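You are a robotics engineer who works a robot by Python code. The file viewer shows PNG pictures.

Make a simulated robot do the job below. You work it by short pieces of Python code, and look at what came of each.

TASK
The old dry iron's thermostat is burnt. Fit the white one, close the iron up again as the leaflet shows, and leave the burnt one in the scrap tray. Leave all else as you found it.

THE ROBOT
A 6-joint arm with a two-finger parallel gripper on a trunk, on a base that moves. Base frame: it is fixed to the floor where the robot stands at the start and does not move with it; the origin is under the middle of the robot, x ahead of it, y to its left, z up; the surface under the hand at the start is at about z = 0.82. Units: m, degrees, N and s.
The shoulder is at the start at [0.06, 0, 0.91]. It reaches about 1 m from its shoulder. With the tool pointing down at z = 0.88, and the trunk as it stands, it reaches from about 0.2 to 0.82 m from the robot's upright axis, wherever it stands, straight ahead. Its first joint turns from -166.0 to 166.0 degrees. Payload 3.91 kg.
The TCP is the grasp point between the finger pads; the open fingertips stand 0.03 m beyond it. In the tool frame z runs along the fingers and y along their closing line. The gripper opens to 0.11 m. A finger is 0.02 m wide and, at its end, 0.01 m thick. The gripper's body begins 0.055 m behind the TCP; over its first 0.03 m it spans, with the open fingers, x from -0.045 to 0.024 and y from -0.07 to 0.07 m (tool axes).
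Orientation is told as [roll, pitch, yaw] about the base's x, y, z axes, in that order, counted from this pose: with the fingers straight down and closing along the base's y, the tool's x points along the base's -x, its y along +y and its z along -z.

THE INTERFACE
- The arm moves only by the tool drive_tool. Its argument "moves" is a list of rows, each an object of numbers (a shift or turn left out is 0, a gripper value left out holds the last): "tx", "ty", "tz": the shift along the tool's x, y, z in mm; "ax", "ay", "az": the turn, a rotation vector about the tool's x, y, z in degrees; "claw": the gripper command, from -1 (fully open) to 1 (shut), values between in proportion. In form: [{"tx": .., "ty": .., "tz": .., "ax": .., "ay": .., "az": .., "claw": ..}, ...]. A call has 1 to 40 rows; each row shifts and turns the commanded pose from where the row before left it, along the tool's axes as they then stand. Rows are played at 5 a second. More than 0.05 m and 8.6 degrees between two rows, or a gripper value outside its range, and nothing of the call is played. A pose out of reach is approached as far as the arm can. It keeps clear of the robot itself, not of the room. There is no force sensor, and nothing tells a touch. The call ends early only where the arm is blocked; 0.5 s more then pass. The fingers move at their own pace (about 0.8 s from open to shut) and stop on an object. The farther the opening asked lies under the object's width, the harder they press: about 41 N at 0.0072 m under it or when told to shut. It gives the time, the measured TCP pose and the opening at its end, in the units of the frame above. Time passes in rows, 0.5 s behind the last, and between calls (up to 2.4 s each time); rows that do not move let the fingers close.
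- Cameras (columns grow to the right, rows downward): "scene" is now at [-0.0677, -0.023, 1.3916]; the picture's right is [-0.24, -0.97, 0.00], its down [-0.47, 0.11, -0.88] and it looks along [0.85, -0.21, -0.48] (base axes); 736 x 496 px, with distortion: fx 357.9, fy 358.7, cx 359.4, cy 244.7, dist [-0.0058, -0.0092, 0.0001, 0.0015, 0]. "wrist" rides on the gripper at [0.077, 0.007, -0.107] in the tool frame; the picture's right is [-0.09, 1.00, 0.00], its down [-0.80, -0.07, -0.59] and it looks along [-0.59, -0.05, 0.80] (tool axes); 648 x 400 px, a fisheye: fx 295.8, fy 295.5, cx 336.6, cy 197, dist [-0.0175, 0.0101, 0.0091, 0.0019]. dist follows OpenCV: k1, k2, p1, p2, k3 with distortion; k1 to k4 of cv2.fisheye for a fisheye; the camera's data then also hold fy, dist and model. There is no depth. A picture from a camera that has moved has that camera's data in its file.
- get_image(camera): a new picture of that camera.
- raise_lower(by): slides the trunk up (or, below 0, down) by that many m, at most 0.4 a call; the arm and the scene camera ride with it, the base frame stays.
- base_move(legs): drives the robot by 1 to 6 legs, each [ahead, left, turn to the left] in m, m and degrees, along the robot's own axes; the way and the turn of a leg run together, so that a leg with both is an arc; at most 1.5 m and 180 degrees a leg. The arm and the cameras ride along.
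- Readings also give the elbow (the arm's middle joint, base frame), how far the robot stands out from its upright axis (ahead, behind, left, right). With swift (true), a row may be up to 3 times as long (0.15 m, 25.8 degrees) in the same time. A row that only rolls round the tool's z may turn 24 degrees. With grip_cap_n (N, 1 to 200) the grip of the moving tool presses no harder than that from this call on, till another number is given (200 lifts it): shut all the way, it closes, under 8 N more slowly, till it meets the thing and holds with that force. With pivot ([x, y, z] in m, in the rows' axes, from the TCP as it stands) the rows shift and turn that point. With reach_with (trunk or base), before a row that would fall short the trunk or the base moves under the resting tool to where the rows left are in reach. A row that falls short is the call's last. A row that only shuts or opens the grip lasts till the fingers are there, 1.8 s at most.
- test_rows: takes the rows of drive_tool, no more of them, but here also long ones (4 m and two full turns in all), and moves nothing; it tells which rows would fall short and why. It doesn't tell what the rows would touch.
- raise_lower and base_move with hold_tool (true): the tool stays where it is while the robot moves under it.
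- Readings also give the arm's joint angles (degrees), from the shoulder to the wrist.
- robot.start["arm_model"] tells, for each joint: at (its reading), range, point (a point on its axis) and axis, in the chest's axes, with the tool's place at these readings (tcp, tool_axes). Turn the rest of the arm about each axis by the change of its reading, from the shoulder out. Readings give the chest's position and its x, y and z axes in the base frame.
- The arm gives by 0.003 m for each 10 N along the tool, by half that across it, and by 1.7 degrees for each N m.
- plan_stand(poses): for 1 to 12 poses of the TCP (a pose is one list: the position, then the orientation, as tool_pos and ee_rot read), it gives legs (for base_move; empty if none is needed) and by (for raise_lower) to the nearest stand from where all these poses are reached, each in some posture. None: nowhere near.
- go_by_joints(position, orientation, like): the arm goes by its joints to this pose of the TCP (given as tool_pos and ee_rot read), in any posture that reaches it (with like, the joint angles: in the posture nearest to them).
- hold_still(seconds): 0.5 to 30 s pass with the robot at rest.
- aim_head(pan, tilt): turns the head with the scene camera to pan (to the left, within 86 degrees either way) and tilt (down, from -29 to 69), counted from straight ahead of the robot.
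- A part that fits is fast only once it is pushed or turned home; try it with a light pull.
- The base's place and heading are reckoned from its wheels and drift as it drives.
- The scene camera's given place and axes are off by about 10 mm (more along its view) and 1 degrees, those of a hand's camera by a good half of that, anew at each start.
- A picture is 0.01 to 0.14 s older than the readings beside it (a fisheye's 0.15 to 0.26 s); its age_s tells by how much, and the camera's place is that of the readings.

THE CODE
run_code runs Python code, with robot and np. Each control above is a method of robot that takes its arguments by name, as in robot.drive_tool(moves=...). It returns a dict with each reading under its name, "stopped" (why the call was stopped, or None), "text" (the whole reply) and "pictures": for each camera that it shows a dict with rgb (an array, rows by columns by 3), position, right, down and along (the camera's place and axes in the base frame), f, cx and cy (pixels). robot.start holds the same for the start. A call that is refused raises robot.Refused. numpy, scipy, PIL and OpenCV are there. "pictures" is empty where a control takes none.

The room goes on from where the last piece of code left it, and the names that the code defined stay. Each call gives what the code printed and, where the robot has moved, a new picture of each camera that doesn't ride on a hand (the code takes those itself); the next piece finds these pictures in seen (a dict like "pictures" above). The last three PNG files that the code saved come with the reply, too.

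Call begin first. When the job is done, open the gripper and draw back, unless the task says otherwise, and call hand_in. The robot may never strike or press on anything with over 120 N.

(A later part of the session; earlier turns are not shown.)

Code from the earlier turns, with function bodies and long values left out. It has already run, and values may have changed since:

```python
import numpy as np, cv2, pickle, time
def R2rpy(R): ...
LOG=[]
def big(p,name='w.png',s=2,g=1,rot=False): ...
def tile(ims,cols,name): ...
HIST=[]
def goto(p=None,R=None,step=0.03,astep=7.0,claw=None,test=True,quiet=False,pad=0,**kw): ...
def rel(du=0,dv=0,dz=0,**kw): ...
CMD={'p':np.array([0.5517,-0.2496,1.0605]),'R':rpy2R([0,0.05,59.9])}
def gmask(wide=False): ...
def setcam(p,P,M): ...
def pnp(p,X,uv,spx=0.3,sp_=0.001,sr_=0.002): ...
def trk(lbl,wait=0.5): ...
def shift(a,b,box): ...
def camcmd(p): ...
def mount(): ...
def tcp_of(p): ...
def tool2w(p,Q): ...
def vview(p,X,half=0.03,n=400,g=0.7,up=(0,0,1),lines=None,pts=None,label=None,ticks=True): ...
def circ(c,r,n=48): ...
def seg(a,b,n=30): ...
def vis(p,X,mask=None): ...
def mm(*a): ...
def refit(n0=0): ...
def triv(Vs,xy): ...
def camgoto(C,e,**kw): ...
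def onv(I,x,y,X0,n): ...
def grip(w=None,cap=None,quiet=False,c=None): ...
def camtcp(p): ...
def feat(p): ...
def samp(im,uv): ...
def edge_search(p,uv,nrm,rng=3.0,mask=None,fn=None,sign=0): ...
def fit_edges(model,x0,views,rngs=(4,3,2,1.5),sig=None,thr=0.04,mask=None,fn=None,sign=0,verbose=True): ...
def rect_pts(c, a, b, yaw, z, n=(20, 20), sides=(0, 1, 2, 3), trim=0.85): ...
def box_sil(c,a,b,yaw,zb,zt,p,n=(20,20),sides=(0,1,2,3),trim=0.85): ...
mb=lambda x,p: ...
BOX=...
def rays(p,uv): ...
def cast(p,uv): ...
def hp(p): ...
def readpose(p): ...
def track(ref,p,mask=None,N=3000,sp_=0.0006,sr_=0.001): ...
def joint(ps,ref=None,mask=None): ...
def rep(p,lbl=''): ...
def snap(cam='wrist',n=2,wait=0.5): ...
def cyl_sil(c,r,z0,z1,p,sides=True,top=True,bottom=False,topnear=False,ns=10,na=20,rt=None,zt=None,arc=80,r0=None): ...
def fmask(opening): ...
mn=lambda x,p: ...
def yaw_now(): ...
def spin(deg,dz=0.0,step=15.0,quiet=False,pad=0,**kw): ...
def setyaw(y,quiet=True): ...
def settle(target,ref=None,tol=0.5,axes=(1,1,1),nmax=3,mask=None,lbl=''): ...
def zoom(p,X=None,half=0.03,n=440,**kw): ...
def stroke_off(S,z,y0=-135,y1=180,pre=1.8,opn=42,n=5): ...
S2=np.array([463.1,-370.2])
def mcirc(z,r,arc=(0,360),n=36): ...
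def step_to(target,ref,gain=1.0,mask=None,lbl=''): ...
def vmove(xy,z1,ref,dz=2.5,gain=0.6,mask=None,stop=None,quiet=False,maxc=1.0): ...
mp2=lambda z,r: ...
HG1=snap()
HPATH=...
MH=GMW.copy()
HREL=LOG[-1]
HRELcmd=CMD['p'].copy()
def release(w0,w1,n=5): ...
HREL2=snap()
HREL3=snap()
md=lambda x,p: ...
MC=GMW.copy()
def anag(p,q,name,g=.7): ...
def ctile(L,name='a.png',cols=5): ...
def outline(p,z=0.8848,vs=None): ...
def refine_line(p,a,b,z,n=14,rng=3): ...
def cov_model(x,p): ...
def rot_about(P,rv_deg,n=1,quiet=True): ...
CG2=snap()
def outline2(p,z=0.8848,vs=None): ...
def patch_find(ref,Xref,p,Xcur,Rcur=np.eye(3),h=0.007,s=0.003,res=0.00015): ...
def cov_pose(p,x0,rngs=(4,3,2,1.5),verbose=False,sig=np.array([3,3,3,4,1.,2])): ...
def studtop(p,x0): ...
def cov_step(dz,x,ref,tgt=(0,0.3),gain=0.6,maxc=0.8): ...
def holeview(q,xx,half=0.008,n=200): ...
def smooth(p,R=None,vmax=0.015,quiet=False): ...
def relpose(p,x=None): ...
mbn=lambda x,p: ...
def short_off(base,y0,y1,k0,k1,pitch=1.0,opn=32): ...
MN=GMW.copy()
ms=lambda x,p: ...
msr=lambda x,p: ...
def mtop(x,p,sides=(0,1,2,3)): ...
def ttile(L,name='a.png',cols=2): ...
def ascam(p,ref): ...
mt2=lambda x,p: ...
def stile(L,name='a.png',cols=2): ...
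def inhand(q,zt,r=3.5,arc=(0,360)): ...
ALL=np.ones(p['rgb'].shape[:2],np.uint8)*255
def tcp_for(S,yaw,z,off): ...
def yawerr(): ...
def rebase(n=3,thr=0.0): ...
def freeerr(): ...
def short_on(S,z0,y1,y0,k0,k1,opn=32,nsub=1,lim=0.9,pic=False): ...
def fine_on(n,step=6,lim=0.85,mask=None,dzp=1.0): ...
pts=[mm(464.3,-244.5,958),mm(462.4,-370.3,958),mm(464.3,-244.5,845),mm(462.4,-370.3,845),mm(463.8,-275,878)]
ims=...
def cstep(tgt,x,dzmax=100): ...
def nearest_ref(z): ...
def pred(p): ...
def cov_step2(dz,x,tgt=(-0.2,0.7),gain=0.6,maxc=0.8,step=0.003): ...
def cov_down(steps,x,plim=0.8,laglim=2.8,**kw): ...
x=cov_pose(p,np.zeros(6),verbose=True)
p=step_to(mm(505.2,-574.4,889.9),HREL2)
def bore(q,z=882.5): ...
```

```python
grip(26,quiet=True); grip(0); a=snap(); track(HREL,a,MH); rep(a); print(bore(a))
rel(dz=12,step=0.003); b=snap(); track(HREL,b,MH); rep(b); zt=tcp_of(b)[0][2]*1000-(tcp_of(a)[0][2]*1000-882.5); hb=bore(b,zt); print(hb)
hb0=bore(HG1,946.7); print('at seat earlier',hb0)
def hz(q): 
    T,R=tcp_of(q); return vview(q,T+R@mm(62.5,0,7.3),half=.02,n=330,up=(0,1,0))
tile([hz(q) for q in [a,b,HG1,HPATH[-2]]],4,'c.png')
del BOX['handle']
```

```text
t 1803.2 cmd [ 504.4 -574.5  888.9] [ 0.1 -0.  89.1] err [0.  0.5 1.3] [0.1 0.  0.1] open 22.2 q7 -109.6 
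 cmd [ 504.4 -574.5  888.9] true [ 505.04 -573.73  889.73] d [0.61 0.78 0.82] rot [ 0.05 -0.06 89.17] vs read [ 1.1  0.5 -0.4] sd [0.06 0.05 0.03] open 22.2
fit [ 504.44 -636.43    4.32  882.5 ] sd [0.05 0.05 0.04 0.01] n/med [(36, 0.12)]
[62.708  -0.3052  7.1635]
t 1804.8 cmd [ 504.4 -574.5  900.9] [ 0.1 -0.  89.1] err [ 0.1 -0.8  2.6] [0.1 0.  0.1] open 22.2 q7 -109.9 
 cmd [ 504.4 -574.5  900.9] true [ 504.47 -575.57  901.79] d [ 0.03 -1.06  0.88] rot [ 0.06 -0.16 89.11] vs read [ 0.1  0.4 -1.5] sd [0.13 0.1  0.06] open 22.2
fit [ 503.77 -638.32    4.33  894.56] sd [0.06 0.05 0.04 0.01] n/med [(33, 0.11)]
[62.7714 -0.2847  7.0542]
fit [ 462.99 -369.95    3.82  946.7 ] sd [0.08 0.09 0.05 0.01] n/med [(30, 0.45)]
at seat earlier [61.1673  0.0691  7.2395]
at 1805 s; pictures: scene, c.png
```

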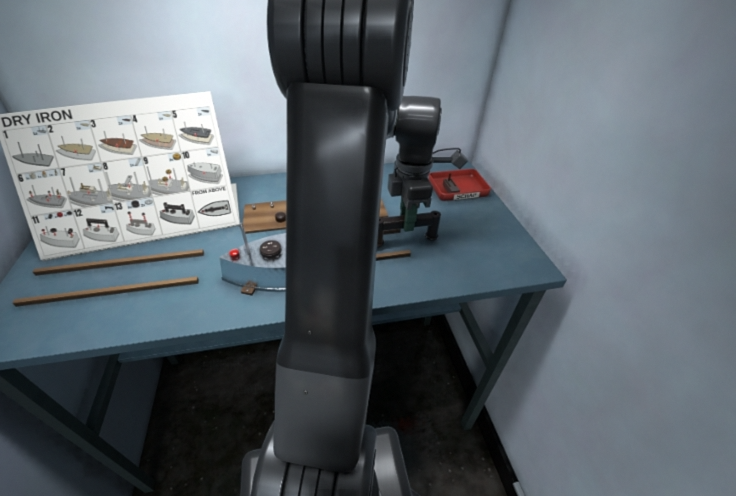

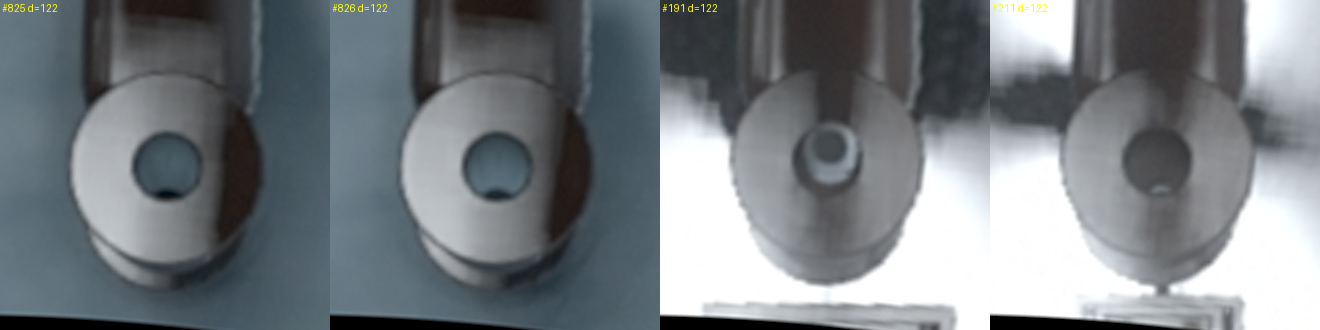

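```python
smooth(mm(504.4,-574.5,1055),vmax=0.015,quiet=True)
smooth(mm(490,-308,1055),(0,0,89.15),vmax=0.015,quiet=True)
S1=snap(n=3); R0=LOG[820]; print(R0['id'],tcp_of(R0)[0])
track(R0,S1,MH); rep(S1)
smooth(mm(463,-308,1050),vmax=0.008,quiet=True); S2=snap(n=3); track(R0,S2,MH); rep(S2)
pts=[mm(464.3,-244.5,958),mm(462.4,-370.3,958),mm(464.3,-244.5,884.8),mm(462.4,-370.3,884.8)]
ims=[]
for q in [R0,S1]:
    ims+=[vview(q,X,half=.008,n=300,up=(0,1,0),g=1.0) for X in pts]
tile(ims,4,'c.png'); big(S1,'w.png',rot=True,g=.7); big(S2,'w2.png',rot=True,g=.7)
```

```text
820 [ 0.4636 -0.3048  1.0088]
Traceback (most recent call last):
  File "code154", line 4, in <module>
    track(R0,S1,MH); rep(S1)
                     ~~~^^^^
AttributeError: 'dict' object has no attribute 'T'
at 1816 s; pictures: scene
```

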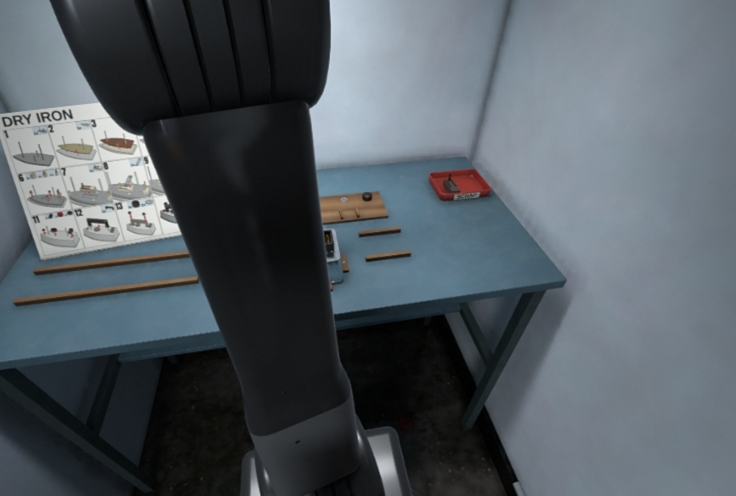

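```python
CAFT=R0; R0=np.diag([-1.,1,-1])
import types,builtins
def names(co):
    s=set(co.co_names)
    for c in co.co_consts:
        if isinstance(c,types.CodeType): s|=names(c)
    return s
import dis
def gl(co):
    s={i.argval for i in dis.get_instructions(co) if i.opname=='LOAD_GLOBAL'}
    for c in co.co_consts:
        if isinstance(c,types.CodeType): s|=gl(c)
    return s
G=globals(); used={}
for k,f in list(G.items()):
    if isinstance(f,types.FunctionType) and f.__globals__ is G:
        for n in gl(f.__code__):
            if n in G and not callable(G[n]) and not isinstance(G[n],types.ModuleType): used.setdefault(n,[]).append(k)
for n,v in used.items(): print(n,type(G[n]).__name__,v[:6])
print(R2rpy(CMD['R']))
```

```text
R0 ndarray ['rpy2R', 'R2rpy']
RB ndarray ['upd', '_snap0']
ST dict ['upd', 'show', 'play', '_snap0', '_snap1', 'setyaw']
CMD dict ['show', 'play', 'goto', 'apply_rows', 'rel', 'trk']
GMW ndarray ['snap', 'track']
LC ndarray ['leaf', 'lookleaf']
LX ndarray ['leaf', 'lookleaf']
LY ndarray ['leaf', 'lookleaf']
HIST list ['play', 'refit']
robot Robot ['play', 'goto', 'rest', '_snap0', 'smooth']
LN ndarray ['lookleaf']
CAMP ndarray ['lookleaf']
HE ndarray ['fixcam', 'pnp', 'mount']
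LOG list ['_snap0', 'step_to', 'vmove', 'rot_about', 'cov_step', 'cstep']
GM ndarray ['planeimg', 'vis', 'fit_edges']
par dict ['find']
KK dict ['fproj']
g0 ndarray ['trk']
uv0 ndarray ['trk']
Xr ndarray ['trk']
MP0 ndarray ['mount']
MR0 ndarray ['mount']
LPC ndarray ['cast']
BOX dict ['cast']
LPN ndarray ['cast']
TH float ['setyaw']
CMP ndarray ['cov_model']
CORG ndarray ['cov_model', 'cov_pose', 'holeview', 'pred']
CMT ndarray ['cov_model']
CG2 dict ['cov_pose', 'relpose', 'pred']
TXT ndarray ['cov_pose']
MC ndarray ['cov_step', 'cov_step2']
ERRS list ['short_on', 'freeerr']
MN ndarray ['fine_on']
CREL2 dict ['cstep']
CP2 list ['nearest_ref']
xh ndarray ['pred']
CD list ['cov_down']
ALL ndarray ['bore']
[-0.    0.   89.15]
at 1816 s; pictures: none, as the robot has not moved
```

```python
rep(S1)
smooth(mm(463,-308,1050),vmax=0.008,quiet=True); S2=snap(n=3); track(CAFT,S2,MH); rep(S2)
S2b=dict(S2); track(HPATH[-1],S2b,MH); rep(S2b,'in old frame')
pts=[mm(464.3,-244.5,958),mm(462.4,-370.3,958),mm(464.3,-244.5,884.8),mm(462.4,-370.3,884.8)]
ims=[]
for q in [CAFT,S1]:
    ims+=[vview(q,X,half=.008,n=300,up=(0,1,0),g=1.0) for X in pts]
tile(ims,4,'c.png'); big(S1,'w.png',rot=True,g=.7); big(S2,'w2.png',rot=True,g=.7)
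```

```text
cmd [ 490. -308. 1055.] true [ 491.04 -308.6  1056.6 ] d [ 1.04 -0.6   1.6 ] rot [ 0.06 -0.06 89.15] vs read [ 0.7  0.  -0.1] sd [0.19 0.24 0.11] open 22.2
 cmd [ 463. -308. 1050.] true [ 463.12 -306.94 1050.66] d [0.12 1.06 0.66] rot [ 0.04 -0.08 89.07] vs read [ 0.   0.  -0.7] sd [0.14 0.2  0.09] open 22.2
in old frame cmd [ 463. -308. 1050.] true [ 463.08 -306.93 1050.93] d [0.08 1.07 0.93] rot [-0.03 -0.07 89.13] vs read [-0.1  0.  -0.4] sd [0.09 0.14 0.07] open 22.2
at 1818 s; pictures: scene, c.png, w.png, w2.png
```

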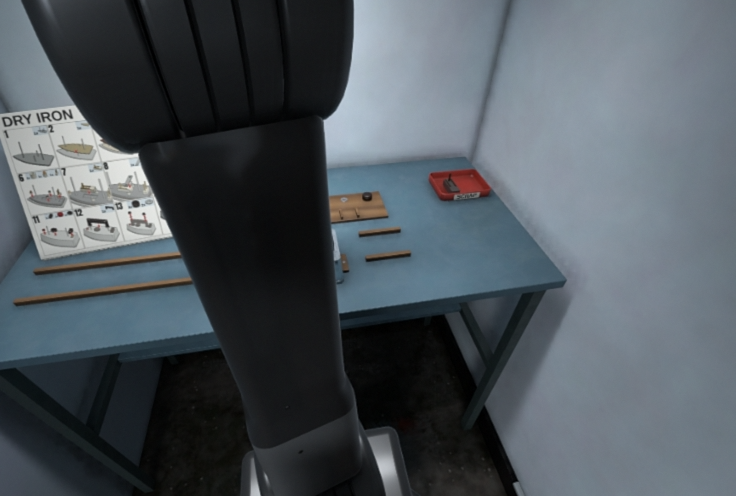

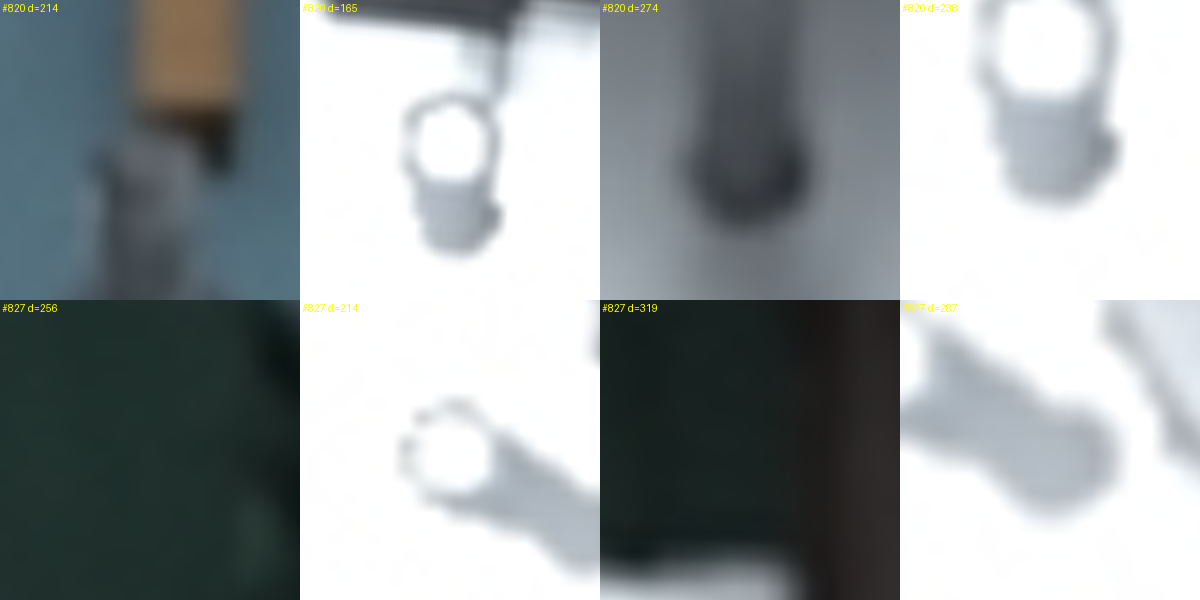

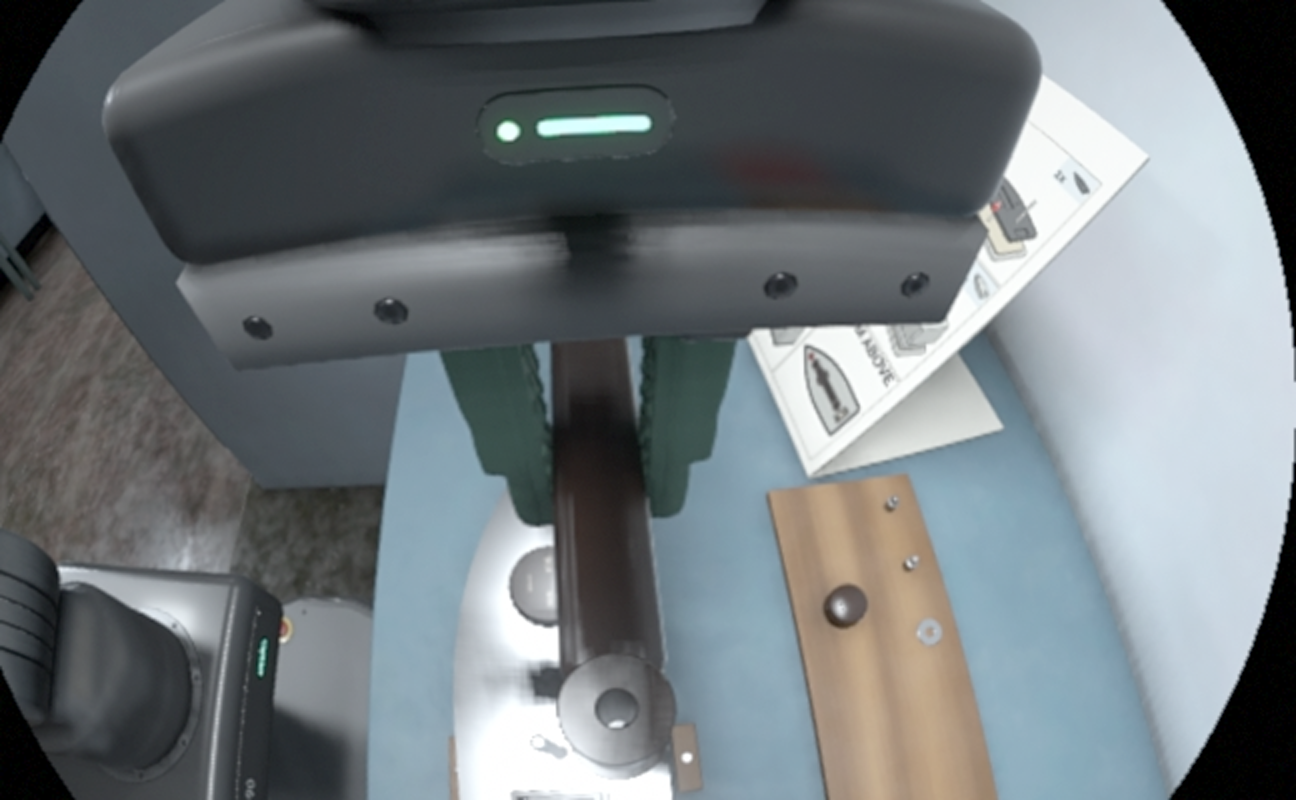

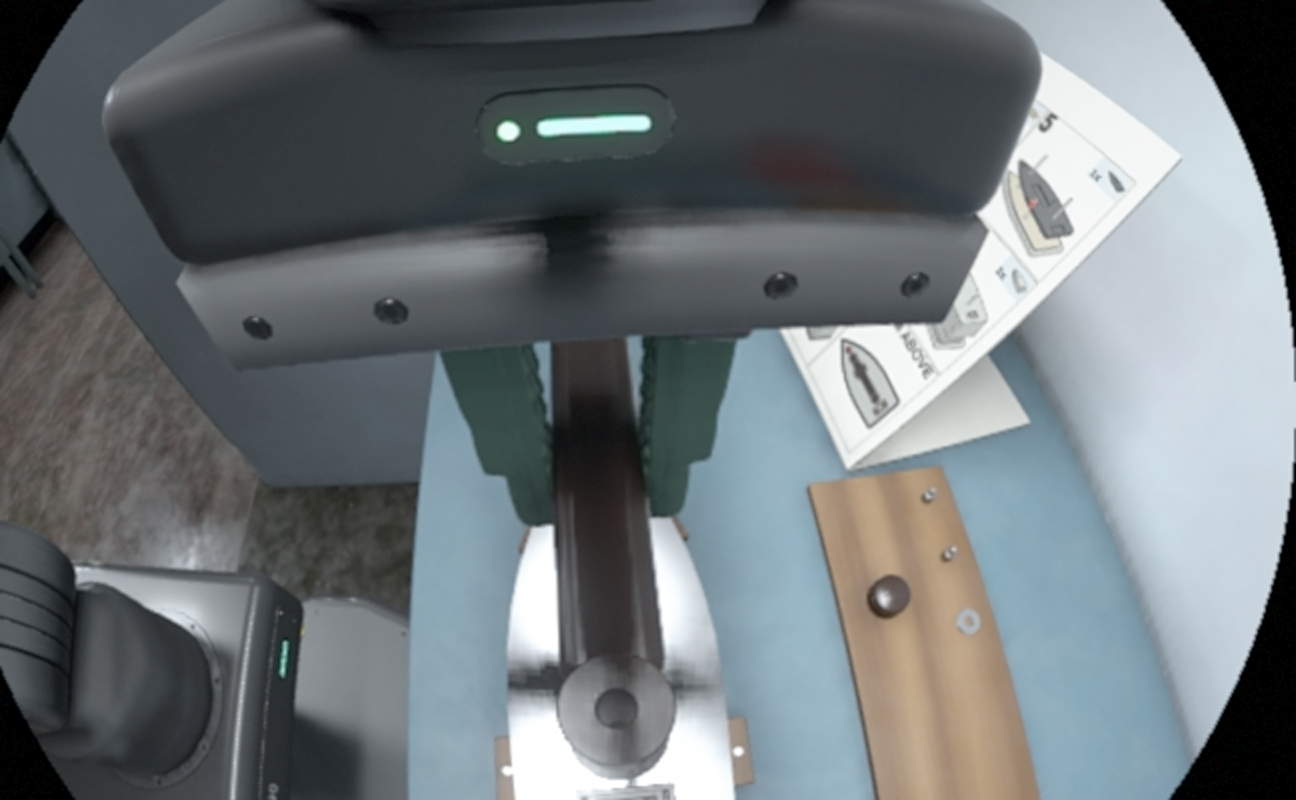

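```python
HT=(463.05,-307.4)
setyaw(89.25)
p=snap(); track(S2,p,MH)
ps=vmove(HT,1031,S2,dz=4,mask=MH)
REFH=ps[-1]
ps2=vmove(HT,1017,REFH,dz=1.5,mask=MH,stop=1.8,gain=.5,maxc=.6)
tile([hz(q) for q in [ps[-1]]+ps2[-7:]],4,'c.png')
```

```text
cmd z 1046.5 true [ 463.01 -307.22 1048.97] d [0.4 0.5 2.4] lag 0.6 rot [ 0.1 -0.1 89.1] open 22.2
cmd z 1043.0 true [ 463.07 -306.88 1045.24] d [0.4 1.  2.2] lag 0.3 rot [ 0.1 -0.1 89.1] open 22.2
cmd z 1039.6 true [ 463.48 -307.5  1042.46] d [0.8 0.6 2.9] lag 1.0 rot [ 0.1 -0.1 89.1] open 22.2
cmd z 1036.1 true [ 463.26 -307.32 1038.62] d [0.9 0.8 2.5] lag 0.7 rot [ 0.1 -0.1 89.1] open 22.2
cmd z 1032.6 true [ 462.66 -307.88 1034.78] d [0.4 0.2 2.2] lag 0.3 rot [ 0.1 -0.1 89.1] open 22.2
cmd z 1029.1 true [ 463.25 -307.9  1031.04] d [ 0.7 -0.1  1.9] lag 0.0 rot [ 0.1 -0.1 89.1] open 22.2
cmd z 1027.7 true [ 463.74 -307.59 1029.29] d [ 1.3 -0.   1.5] lag -0.3 rot [ 0.1 -0.1 89.2] open 22.2
cmd z 1026.3 true [ 462.43 -306.92 1027.46] d [0.4 0.6 1.1] lag -0.8 rot [ 0.1 -0.1 89.1] open 22.2
cmd z 1024.9 true [ 462.59 -307.42 1025.58] d [0.2 0.3 0.6] lag -1.2 rot [ 0.1 -0.1 89.1] open 22.2
cmd z 1023.5 true [ 463.26 -307.25 1023.7 ] d [0.7 0.5 0.2] lag -1.7 rot [ 0.1 -0.1 89.1] open 22.2
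cmd z 1022.1 true [ 462.34 -308.48 1022.36] d [-0.2 -0.7  0.2] lag -1.7 rot [ 0.1 -0.1 89.2] open 22.2
cmd z 1020.7 true [ 462.72 -307.75 1020.63] d [-0.1 -0.5 -0.1] lag -2.0 rot [ 0.1 -0.1 89.2] open 22.2
cmd z 1019.3 true [ 463.32 -307.72 1020.78] d [ 0.3 -0.6  1.5] lag -0.4 rot [ 0.1 -0.1 89.2] open 22.2
cmd z 1017.9 true [ 463.05 -307.29 1018.92] d [ 0.2 -0.4  1. ] lag -0.9 rot [ 0.1 -0.1 89.2] open 22.2
cmd z 1016.5 true [ 463.16 -307.67 1017.19] d [ 0.3 -0.7  0.7] lag -1.2 rot [ 0.1 -0.1 89.1] open 22.2
cmd z 1015.1 true [ 463.73 -306.85 1016.34] d [ 0.9 -0.   1.2] lag -0.7 rot [ 0.2 -0.1 89.2] open 22.2
at 1836 s; pictures: scene, c.png
```

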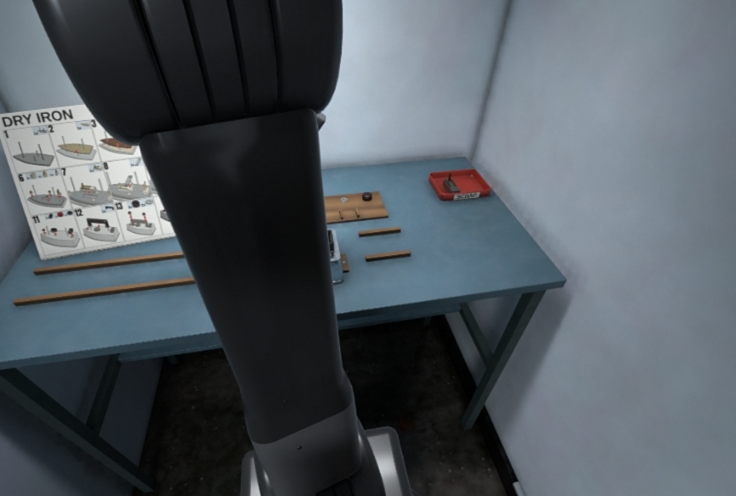

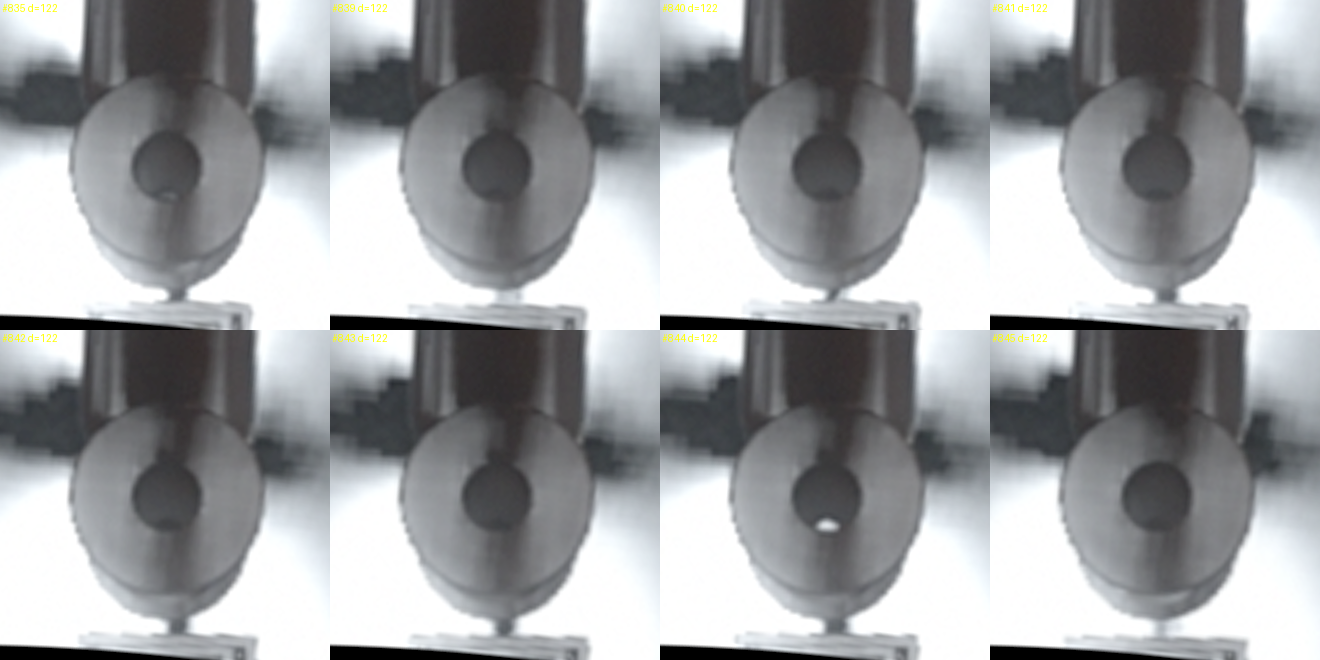

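```python
ps=vmove(HT,987,LOG[-1],dz=5,mask=MH,stop=1.8,gain=.4,maxc=.5)
ps1=vmove(HT,959,LOG[-1],dz=4,mask=MH,stop=1.8,gain=.4,maxc=.5) if tcp_of(LOG[-1])[0][2]<0.9895 else []
ps2=vmove(HT,951,LOG[-1],dz=1.4,mask=MH,stop=1.8,gain=.4,maxc=.4) if tcp_of(LOG[-1])[0][2]<0.9615 else []
tile([hz(q) for q in (ps+ps1+ps2)[-8:]],4,'c.png')
```

```text
cmd z 1010.2 true [ 463.22 -307.45 1011.51] d [ 0.7 -0.4  1.3] lag 0.1 rot [ 0.1 -0.1 89.2] open 22.2
cmd z 1005.3 true [ 462.82 -307.11 1006.6 ] d [ 0.3 -0.1  1.3] lag 0.0 rot [ 0.1 -0.1 89.2] open 22.2
cmd z 1000.4 true [ 463.64 -306.89 1001.85] d [1.1 0.3 1.4] lag 0.2 rot [ 0.1 -0.1 89.2] open 22.2
cmd z 995.5 true [ 462.91 -307.    996.5 ] d [0.6 0.4 1. ] lag -0.3 rot [ 0.1 -0.2 89.2] open 22.2
cmd z 990.7 true [ 463.4  -307.9   992.55] d [ 1.  -0.4  1.9] lag 0.7 rot [ 0.1 -0.2 89.2] open 22.2
cmd z 985.8 true [ 462.94 -307.49  986.69] d [ 0.7 -0.2  0.9] lag -0.3 rot [ 0.2 -0.2 89.2] open 22.2
cmd z 981.8 true [ 463.45 -307.62  982.37] d [ 1.1 -0.3  0.6] lag -0.4 rot [ 0.1 -0.2 89.2] open 22.2
cmd z 977.9 true [ 463.05 -307.29  979.54] d [ 0.9 -0.1  1.7] lag 0.8 rot [ 0.1 -0.2 89.2] open 22.2
cmd z 973.9 true [ 462.85 -307.57  974.03] d [ 0.7 -0.3  0.1] lag -0.8 rot [ 0.2 -0.2 89.2] open 22.2
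cmd z 969.9 true [ 463.4  -308.47  971.21] d [ 1.2 -1.3  1.3] lag 0.3 rot [ 0.2 -0.2 89.2] open 22.2
cmd z 966.0 true [ 463.45 -307.96  967.51] d [ 1.4 -1.2  1.5] lag 0.6 rot [ 0.2 -0.2 89.2] open 22.2
cmd z 962.0 true [ 463.2  -307.61  963.7 ] d [ 1.3 -1.1  1.7] lag 0.7 rot [ 0.2 -0.2 89.2] open 22.2
cmd z 958.1 true [ 463.65 -307.12  958.28] d [ 1.8 -0.7  0.2] lag -0.7 rot [ 0.2 -0.2 89.3] open 22.2
cmd z 956.9 true [ 463.21 -306.92  957.15] d [ 1.6 -0.4  0.3] lag 0.1 rot [ 0.2 -0.1 89.3] open 22.2
cmd z 955.6 true [ 462.96 -307.    956.25] d [ 1.4 -0.3  0.6] lag 0.4 rot [ 0.2 -0.1 89.3] open 22.2
cmd z 954.4 true [ 462.5  -307.5   955.31] d [ 0.9 -0.6  0.9] lag 0.7 rot [ 0.1 -0.2 89.2] open 22.2
cmd z 953.2 true [ 462.69 -308.23  953.61] d [ 0.9 -1.4  0.4] lag 0.2 rot [ 0.2 -0.2 89.2] open 22.2
cmd z 952.0 true [ 463.13 -307.99  953.59] d [ 1.2 -1.5  1.6] lag 1.4 rot [ 0.1 -0.2 89.2] open 22.2
cmd z 950.8 true [ 462.78 -307.71  953.59] d [ 0.8 -1.4  2.8] lag 2.6 rot [ 0.1 -0.2 89.3] open 22.2
lag: stop
at 1855 s; pictures: scene, c.png
```

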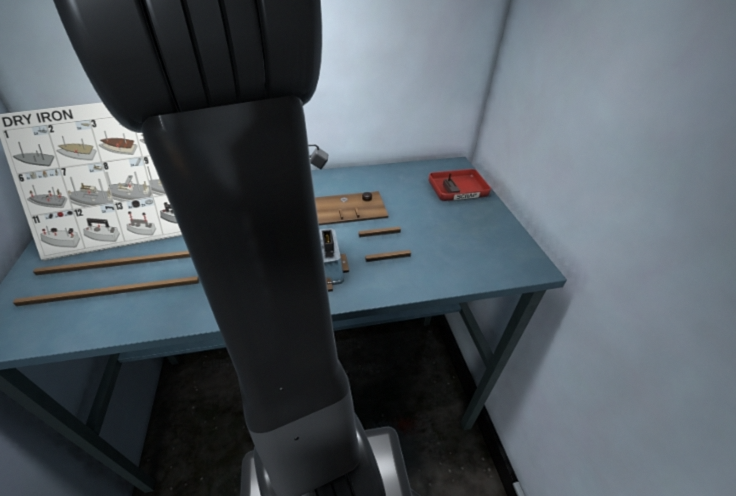

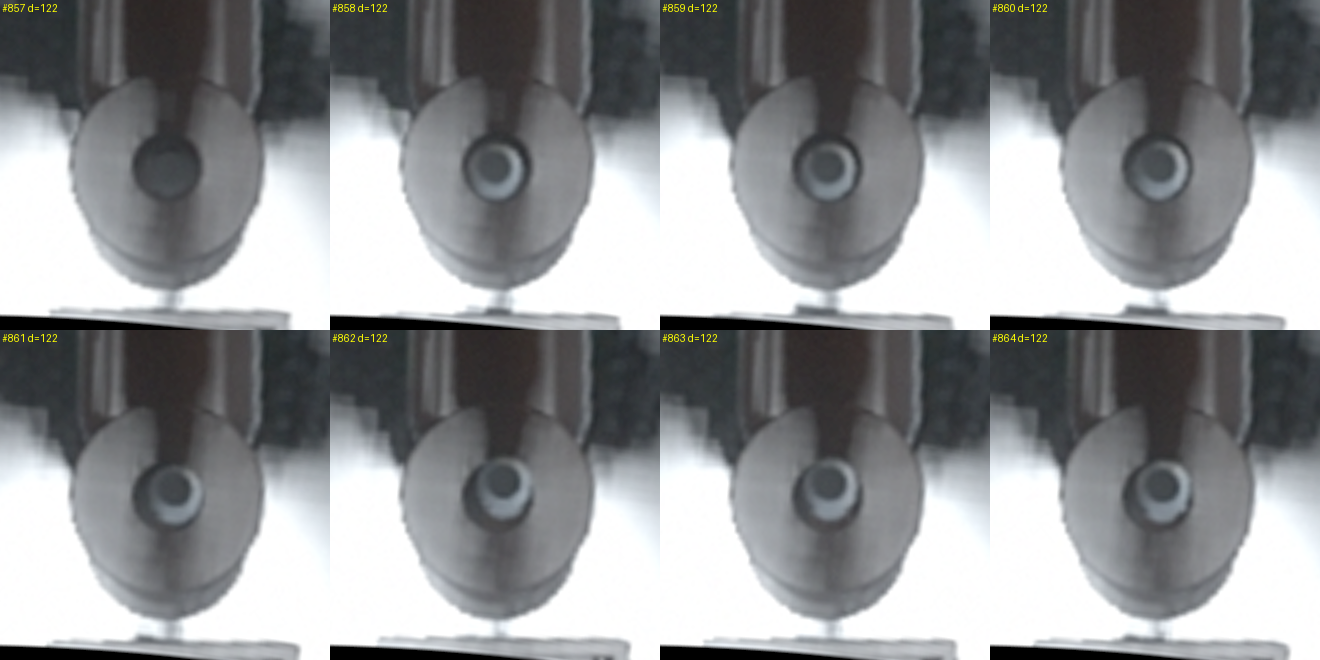

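```python
rel(dz=1.8,quiet=True); release(20,42,5)
smooth(CMD['p']+mm(0,0,65),vmax=0.012); HAFT=snap(n=3); big(HAFT,'w2.png',rot=True,g=.7)
BOX['handle']=(mm(447,-390,880),mm(480,-225,948),False)
for k in ['thermo','strap']: BOX.pop(k,None)
goto(mm(685,-465,1017),(0,0,90),claw=1-2*26/110,quiet=True)
goto(mm(685,-465,920),quiet=True); W0=snap(n=3); goto(mm(685,-465,885),quiet=True); W1=snap(n=3); track(W0,W1); rep(W0); rep(W1)
big(W1,'w.png',rot=True,g=.7)
for q in LOG[130:190]:
    T,R=tcp_of(q)
    if q.get('cam')=='wrist': print(q['id'],np.round(T*1000,1),np.round(R2rpy(R),1),round(q['open']*1000,1))
```

```text
t 1857.0 cmd [ 461.9 -306.3  952.6] [-0.   0.  89.3] err [-0.1 -1.5  2. ] [0.1 0.3 0.1] open 42.2 q7 -76.1 
t 1859.1 cmd [ 461.9 -306.3 1017.6] [-0.   0.  89.3] err [-0.2  0.4  0.8] [0.1 0.3 0.1] open 42.2 q7 -75.9 
 cmd [ 685. -465.  920.] true [ 683.65 -463.53  921.68] d [-1.35  1.47  1.68] rot [ 0.22 -0.19 90.23] vs read [0. 0. 0.] sd [0. 0. 0.] open 26.2
 cmd [ 685. -465.  885.] true [ 683.65 -465.31  885.3 ] d [-1.35 -0.31  0.3 ] rot [ 0.26 -0.11 90.17] vs read [-0.3 -1.1  0.7] sd [0.09 0.12 0.09] open 26.2
130 [ 462.2 -371.7  986.4] [  -0.2   -0.1 -149.9] 24.8
131 [ 461.9 -371.1  987.1] [ -0.1  -0.2 165.6] 24.8
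132 [ 461.6 -370.9  987.6] [  0.   -0.1 165.3] 24.8
133 [ 462.5 -372.1 1015.6] [  0.   -0.1 165.2] 24.8
134 [ 681.3 -525.7  862.5] [-0.  -0.   0.4] 24.8
135 [ 680.9 -525.8  859.4] [ 0.  -0.   0.4] 39.7
136 [ 681.3 -527.5  885.2] [-0.  -0.1  0.4] 39.7
137 [ 463.  -370.2  996.3] [ 0.1 -0.  90.2] 69.9
138 [ 461.9 -369.9  996.4] [-0.1  0.1  0.4] 69.9
139 [ 462.3 -369.5  998.4] [ -0.1  -0.3 -89.9] 69.9
140 [ 462.5 -402.9  981.9] [ -0.  -50.1  89.9] 69.9
141 [ 462.3 -370.7  990.1] [-0.2 -0.1 90. ] 20.9
142 [ 464.2 -370.7  982.3] [-0.2 -0.1 90. ] 20.9
143 [ 464.1 -370.7  982.4] [-0.2 -0.1 90. ] 20.9
144 [ 464.1 -370.7  982.3] [-0.2 -0.1 90. ] 20.9
145 [ 463.7 -370.4  983. ] [-0.2 -0.1 90. ] 20.9
146 [ 463.4 -370.3  981.5] [-0.2 -0.1 90. ] 20.9
147 [ 463.9 -370.3  980. ] [-0.2 -0.1 90. ] 20.9
148 [ 464.  -370.6  978.7] [-0.2 -0.1 90. ] 20.9
149 [ 463.5 -370.8  978.5] [-0.3 -0.1 90. ] 20.8
150 [ 463.  -370.6  978.5] [-0.2 -0.1 90. ] 16.5
151 [ 463.5 -370.4  980.7] [-0.2 -0.1 90. ] 16.4
152 [ 463.2 -370.2  983.4] [-0.2 -0.1 90. ] 16.4
153 [ 463.3 -371.2  985.8] [-0.2 -0.1 90. ] 16.4
154 [ 462.6 -370.9  987.6] [-0.3 -0.1 90. ] 16.4
155 [ 462.2 -370.7  989.3] [-0.3 -0.1 90. ] 16.4
156 [ 462.4 -370.4  991.5] [-0.3 -0.1 90. ] 16.4
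157 [ 462.1 -368.3 1009.8] [-0.3 -0.  90. ] 16.4
158 [ 686.  -465.8  857.7] [-0.2 -0.  90. ] 16.4
159 [ 687.2 -466.2  857.9] [-0.1 -0.1 90. ] 28.4
160 [ 687.5 -467.6  877.5] [-0.2 -0.1 90. ] 28.3
161 [ 464.5 -244.9  989.1] [  0.3  -0.2 -90.1] 21.1
162 [ 466.1 -244.3  982.1] [  0.3  -0.1 -90. ] 21.1
163 [ 466.1 -244.3  982.2] [  0.3  -0.1 -90. ] 21.1
164 [ 464.6 -244.6  981.8] [  0.3  -0.2 -90. ] 21.1
165 [ 464.9 -245.1  982.4] [  0.3  -0.2 -90.1] 21.1
166 [ 465.6 -244.9  981.9] [  0.3  -0.2 -90. ] 21.1
167 [ 465.2 -244.3  980.5] [  0.3  -0.2 -90.1] 21.1
168 [ 465.6 -244.9  978.9] [  0.3  -0.2 -90.1] 21.1
169 [ 465.3 -244.5  977.7] [  0.2  -0.2 -90. ] 21.1
170 [ 464.8 -244.8  977.7] [  0.2  -0.1 -90.1] 21.1
171 [ 464.7 -245.   977.7] [  0.1  -0.2 -90.1] 17.4
172 [ 464.3 -244.3  979.3] [  0.2  -0.2 -90.1] 16.0
173 [ 464.6 -244.9  983. ] [  0.2  -0.2 -90.1] 16.0
174 [ 464.6 -244.2  985. ] [  0.2  -0.2 -90.1] 16.0
175 [ 463.9 -245.6  986.6] [  0.3  -0.2 -90.1] 16.0
176 [ 464.5 -245.3  989.2] [  0.2  -0.2 -90.1] 16.0
177 [ 465.1 -244.8  991.7] [  0.2  -0.2 -90.1] 16.0
178 [ 464.8 -243.1 1011.8] [  0.2  -0.2 -90. ] 16.0
179 [ 520.  -300.7 1013.6] [ 0.1  0.1 89.7] 16.0
180 [ 689.6 -330.6  858.1] [ 0.1  0.1 89.6] 16.0
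181 [ 689.2 -329.4  858. ] [ 0.   0.  90.1] 28.1
182 [ 689.2 -330.3  875.8] [ 0.1  0.1 90.1] 28.3
183 [ 463.1 -307.3 1011.8] [-0.3  0.3 90. ] 70.0
184 [ 463.6 -307.7 1000. ] [-0.1 -0.2 -0.1] 70.0
185 [ 464.3 -309.8  985. ] [-0.1 -0.1 89.1] 42.1
186 [ 465.5 -310.   954.3] [ 0.  -0.1 89.2] 42.1
187 [ 465.6 -310.1  954.5] [-0.  -0.2 89.2] 42.1
188 [ 464.5 -307.5  954. ] [-0.  -0.1 89.2] 42.1
189 [ 464.5 -307.5  954. ] [-0.  -0.1 89.2] 42.1
at 1866 s; pictures: scene, w2.png, w.png
```

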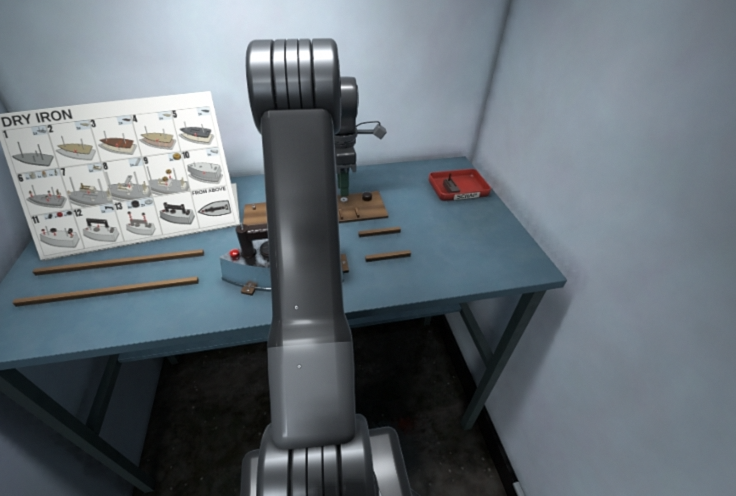

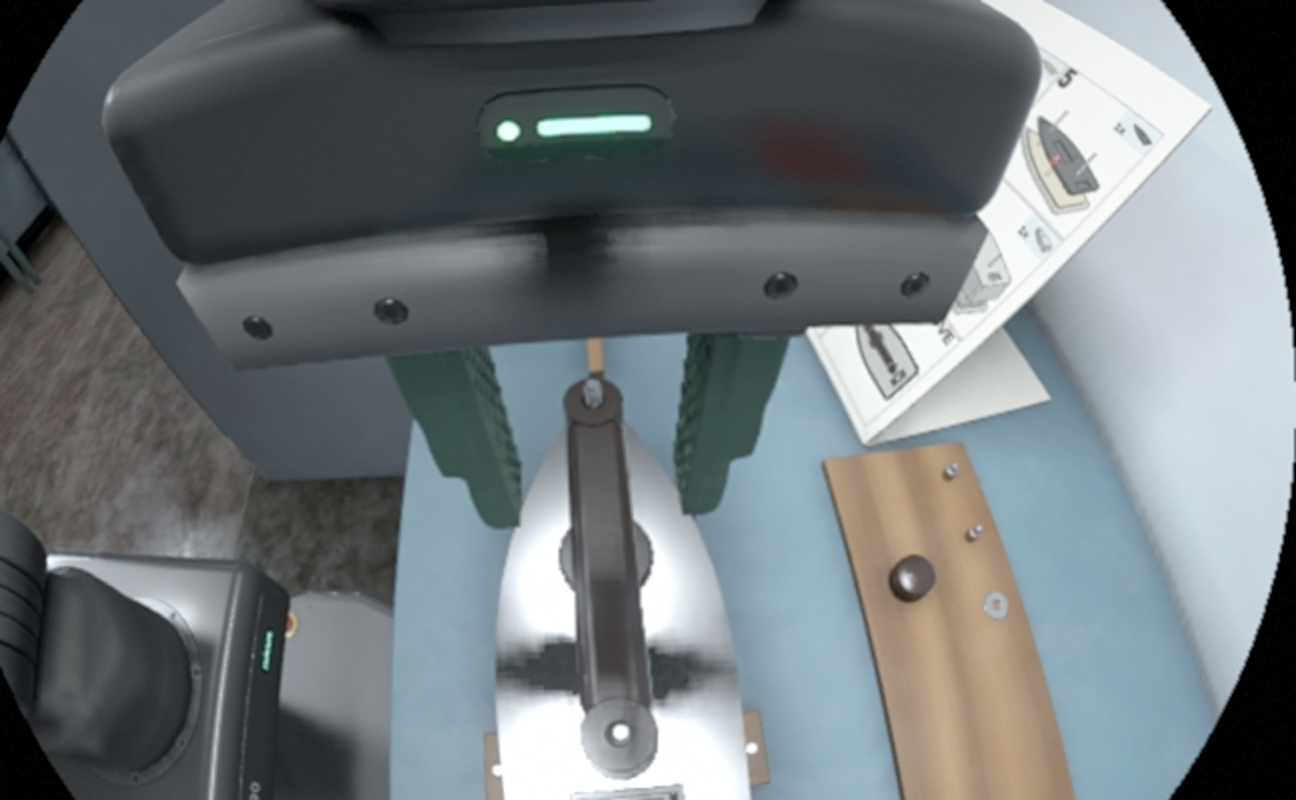

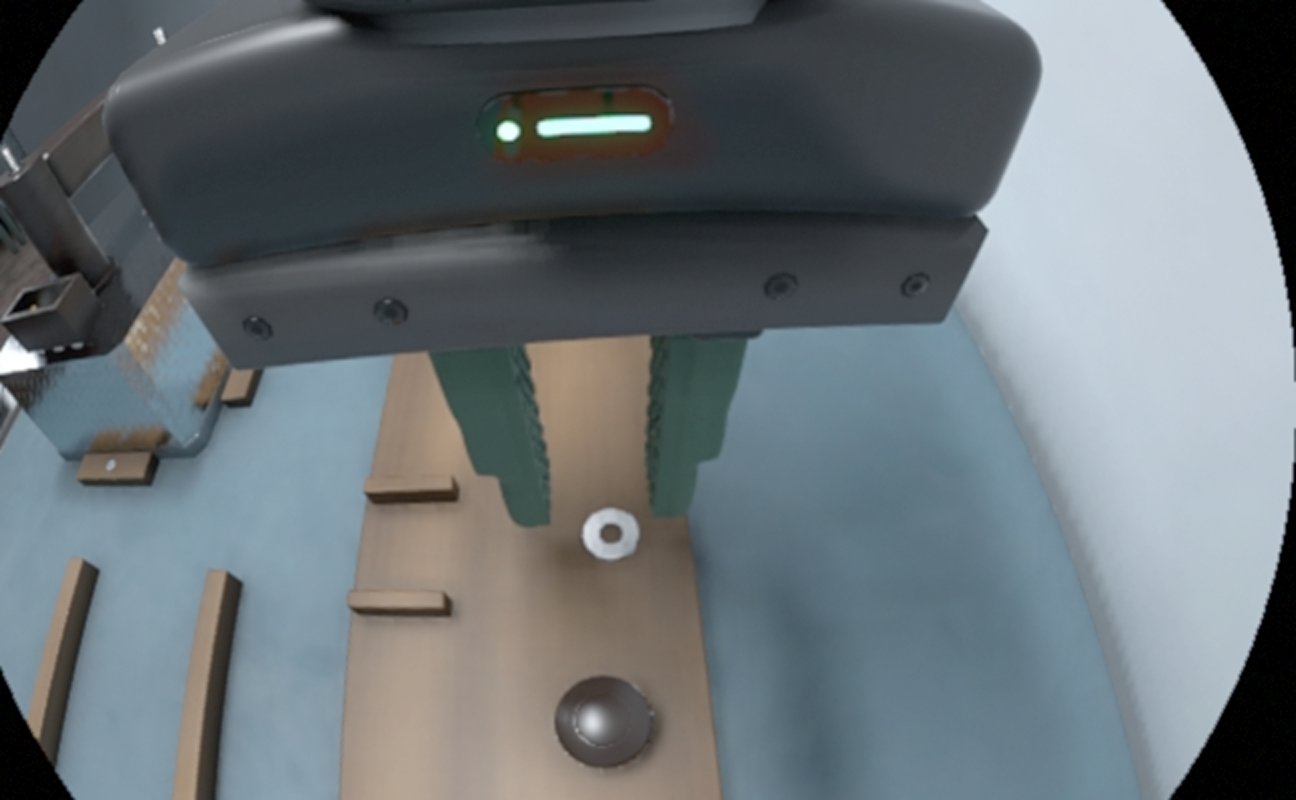

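```python
def wfit(views,x0,z=827.5):
    xo=fit_edges(mcirc(z,9),[x0[0],x0[1],9,z],views,rngs=(5,3,2,1.5),sig=[4,4,.3,.01],mask=ALL)
    return xo
xw=wfit([W1],(686,-465))
p=step_to(mm(xw[0]-0.35,xw[1],866),W1); xw=wfit([p],xw); W2=p
ps=vmove((xw[0]-0.35,xw[1]),855,W2,dz=1.4,stop=1.4,gain=.6)
def wz(q,half=.016,n=330): return zoom(q,half=half,n=n)
tile([wz(q) for q in [W2]+ps[-2:]+[LOG[158]]],4,'c.png')
```

```text
fit [ 686.39 -466.39    8.8   827.5 ] sd [0.08 0.09 0.06 0.01] n/med [(36, 0.13)]
 cmd [ 687.4 -466.1  865.7] true [ 686.58 -467.59  866.08] d [-0.8  -1.51  0.38] rot [ 0.31 -0.1  90.11] vs read [-0.1 -0.8  0.6] sd [0.07 0.1  0.07] open 26.2
fit [ 686.48 -466.85    8.84  827.5 ] sd [0.08 0.08 0.05 0.01] n/med [(36, 0.14)]
cmd z 864.3 true [ 686.64 -466.61  865.29] d [-0.5 -1.   1. ] lag 0.6 rot [ 0.3 -0.1 90.1] open 26.2
cmd z 862.9 true [ 685.55 -466.53  863.58] d [-1.3 -0.7  0.7] lag 0.3 rot [ 0.3 -0.1 90.1] open 26.2
cmd z 861.5 true [ 687.35 -467.07  861.45] d [ 0.2 -1.1 -0.1] lag -0.5 rot [ 0.3 -0.1 90.1] open 26.2
cmd z 860.2 true [ 686.14 -467.07  859.77] d [-0.3 -1.2 -0.4] lag -0.8 rot [ 0.3 -0.1 90.1] open 26.2
cmd z 858.8 true [ 686.45 -467.34  857.94] d [ 0.  -1.6 -0.8] lag -1.2 rot [ 0.3 -0.1 90.1] open 26.2
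cmd z 857.4 true [ 686.43 -467.33  857.87] d [ 0.2 -1.9  0.5] lag 0.1 rot [ 0.2 -0.1 90.1] open 26.2
cmd z 856.0 true [ 686.4  -467.33  857.89] d [ 0.3 -2.2  1.9] lag 1.5 rot [ 0.1 -0.  90.1] open 26.1
lag: stop
at 1875 s; pictures: scene, c.png
```

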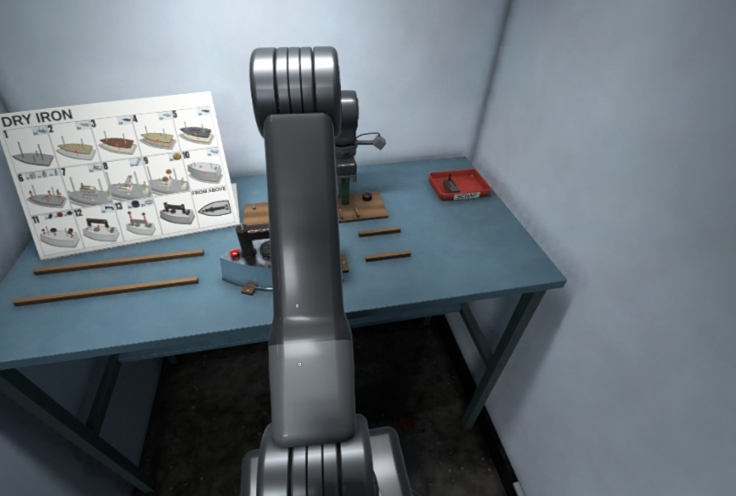

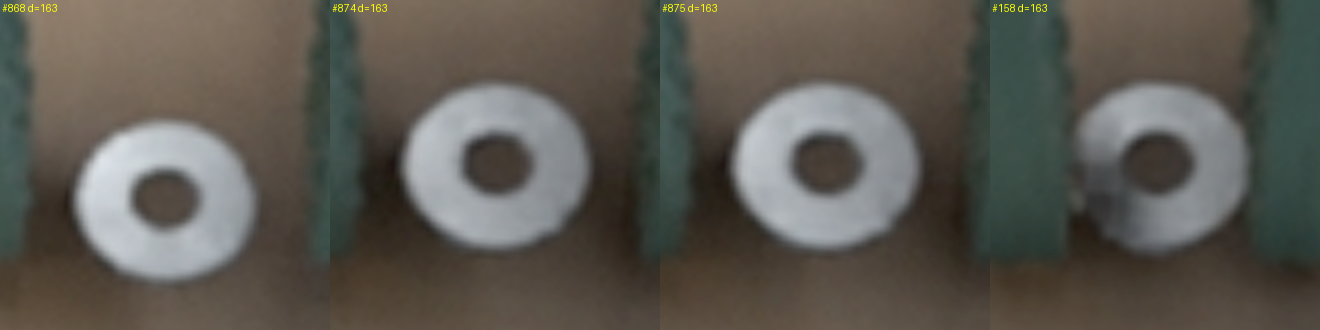

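```python
rel(dv=-1.0,dz=1.0,quiet=True)
grip(21,quiet=True); grip(14.5); a=snap(); track(W2,a,MN); rep(a)
rel(dz=12,step=0.003,quiet=True); b=snap(); track(W2,b,MN); rep(b); WH=b
print(inhand(a,30.3,r=3.6)); wo=inhand(b,30.3,r=3.6); print(wo)
tile([wz(q) for q in [a,b,LOG[157]]],3,'c.png')
```

```text
t 1876.3 cmd [ 686.1 -466.1  857. ] [ 0.  0. 90.] err [0.1 0.2 1.2] [ 0.3 -0.1  0.3] open 16.4 q7 -96.2 
 cmd [ 686.1 -466.1  857. ] true [ 685.17 -468.38  857.9 ] d [-0.89 -2.25  0.9 ] rot [ 0.16 -0.1  90.15] vs read [-0.3 -1.3 -0.2] sd [0.05 0.08 0.05] open 16.4
 cmd [ 686.1 -466.1  869. ] true [ 685.3  -467.76  869.1 ] d [-0.76 -1.63  0.1 ] rot [ 0.17 -0.18 90.18] vs read [ 0.9 -0.  -0.8] sd [0.04 0.07 0.05] open 16.4
fit [ 685.47 -467.01    3.57  827.6 ] sd [0.07 0.08 0.05 0.01] n/med [(36, 0.12)]
[-1.3186 -0.389  30.3013]
fit [ 685.56 -466.38    3.65  838.8 ] sd [0.08 0.08 0.05 0.01] n/med [(32, 0.04)]
[-1.291  -0.3489 30.303 ]
at 1878 s; pictures: scene, c.png
```

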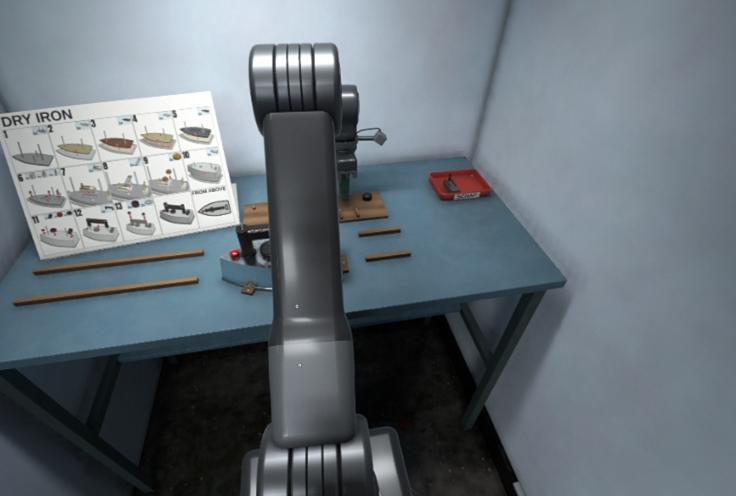

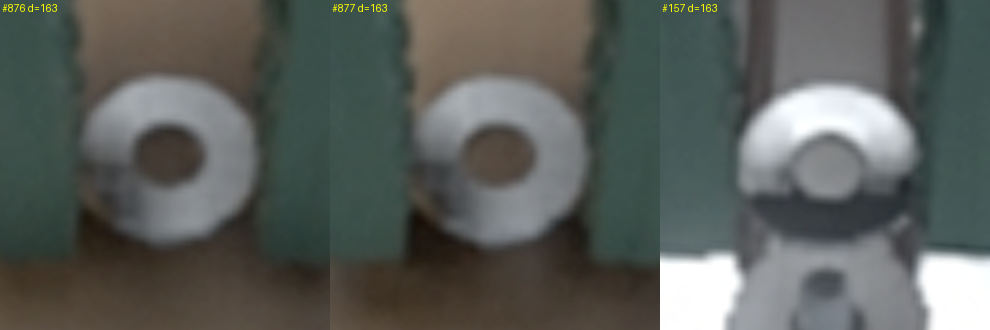

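```python
smooth(mm(686,-466,1020),vmax=0.02,quiet=True)
smooth(mm(462.3,-370.5,1020),vmax=0.025,quiet=True); V1=snap(n=3); rep(V1)
smooth(mm(462.3,-370.5,1010),vmax=0.004,quiet=True); V2=snap(n=3); track(V1,V2,MN); rep(V2)
print(inhand(V2,30.3,r=3.6))
X=mm(462.45,-370.1,958)
tile([vview(q,X,half=.014,n=420,g=.8) for q in [V1,V2,LOG[157]]],3,'c.png'); big(V2,'w.png',rot=True,g=.7)
```

```text
cmd [ 462.3 -370.5 1020. ] true [ 462.38 -371.35 1020.48] d [ 0.08 -0.85  0.48] rot [ 0.03 -0.27 90.28] vs read [0. 0. 0.] sd [0. 0. 0.] open 16.4
 cmd [ 462.3 -370.5 1010. ] true [ 460.84 -371.65 1010.07] d [-1.46 -1.15  0.07] rot [ 0.07 -0.28 90.31] vs read [ 0.2  0.8 -0.9] sd [0.06 0.08 0.05] open 16.4
fit [ 461.15 -370.22    3.73  979.77] sd [0.08 0.08 0.05 0.01] n/med [(36, 0.12)]
[-1.2824 -0.3567 30.3059]
at 1887 s; pictures: scene, c.png, w.png
```

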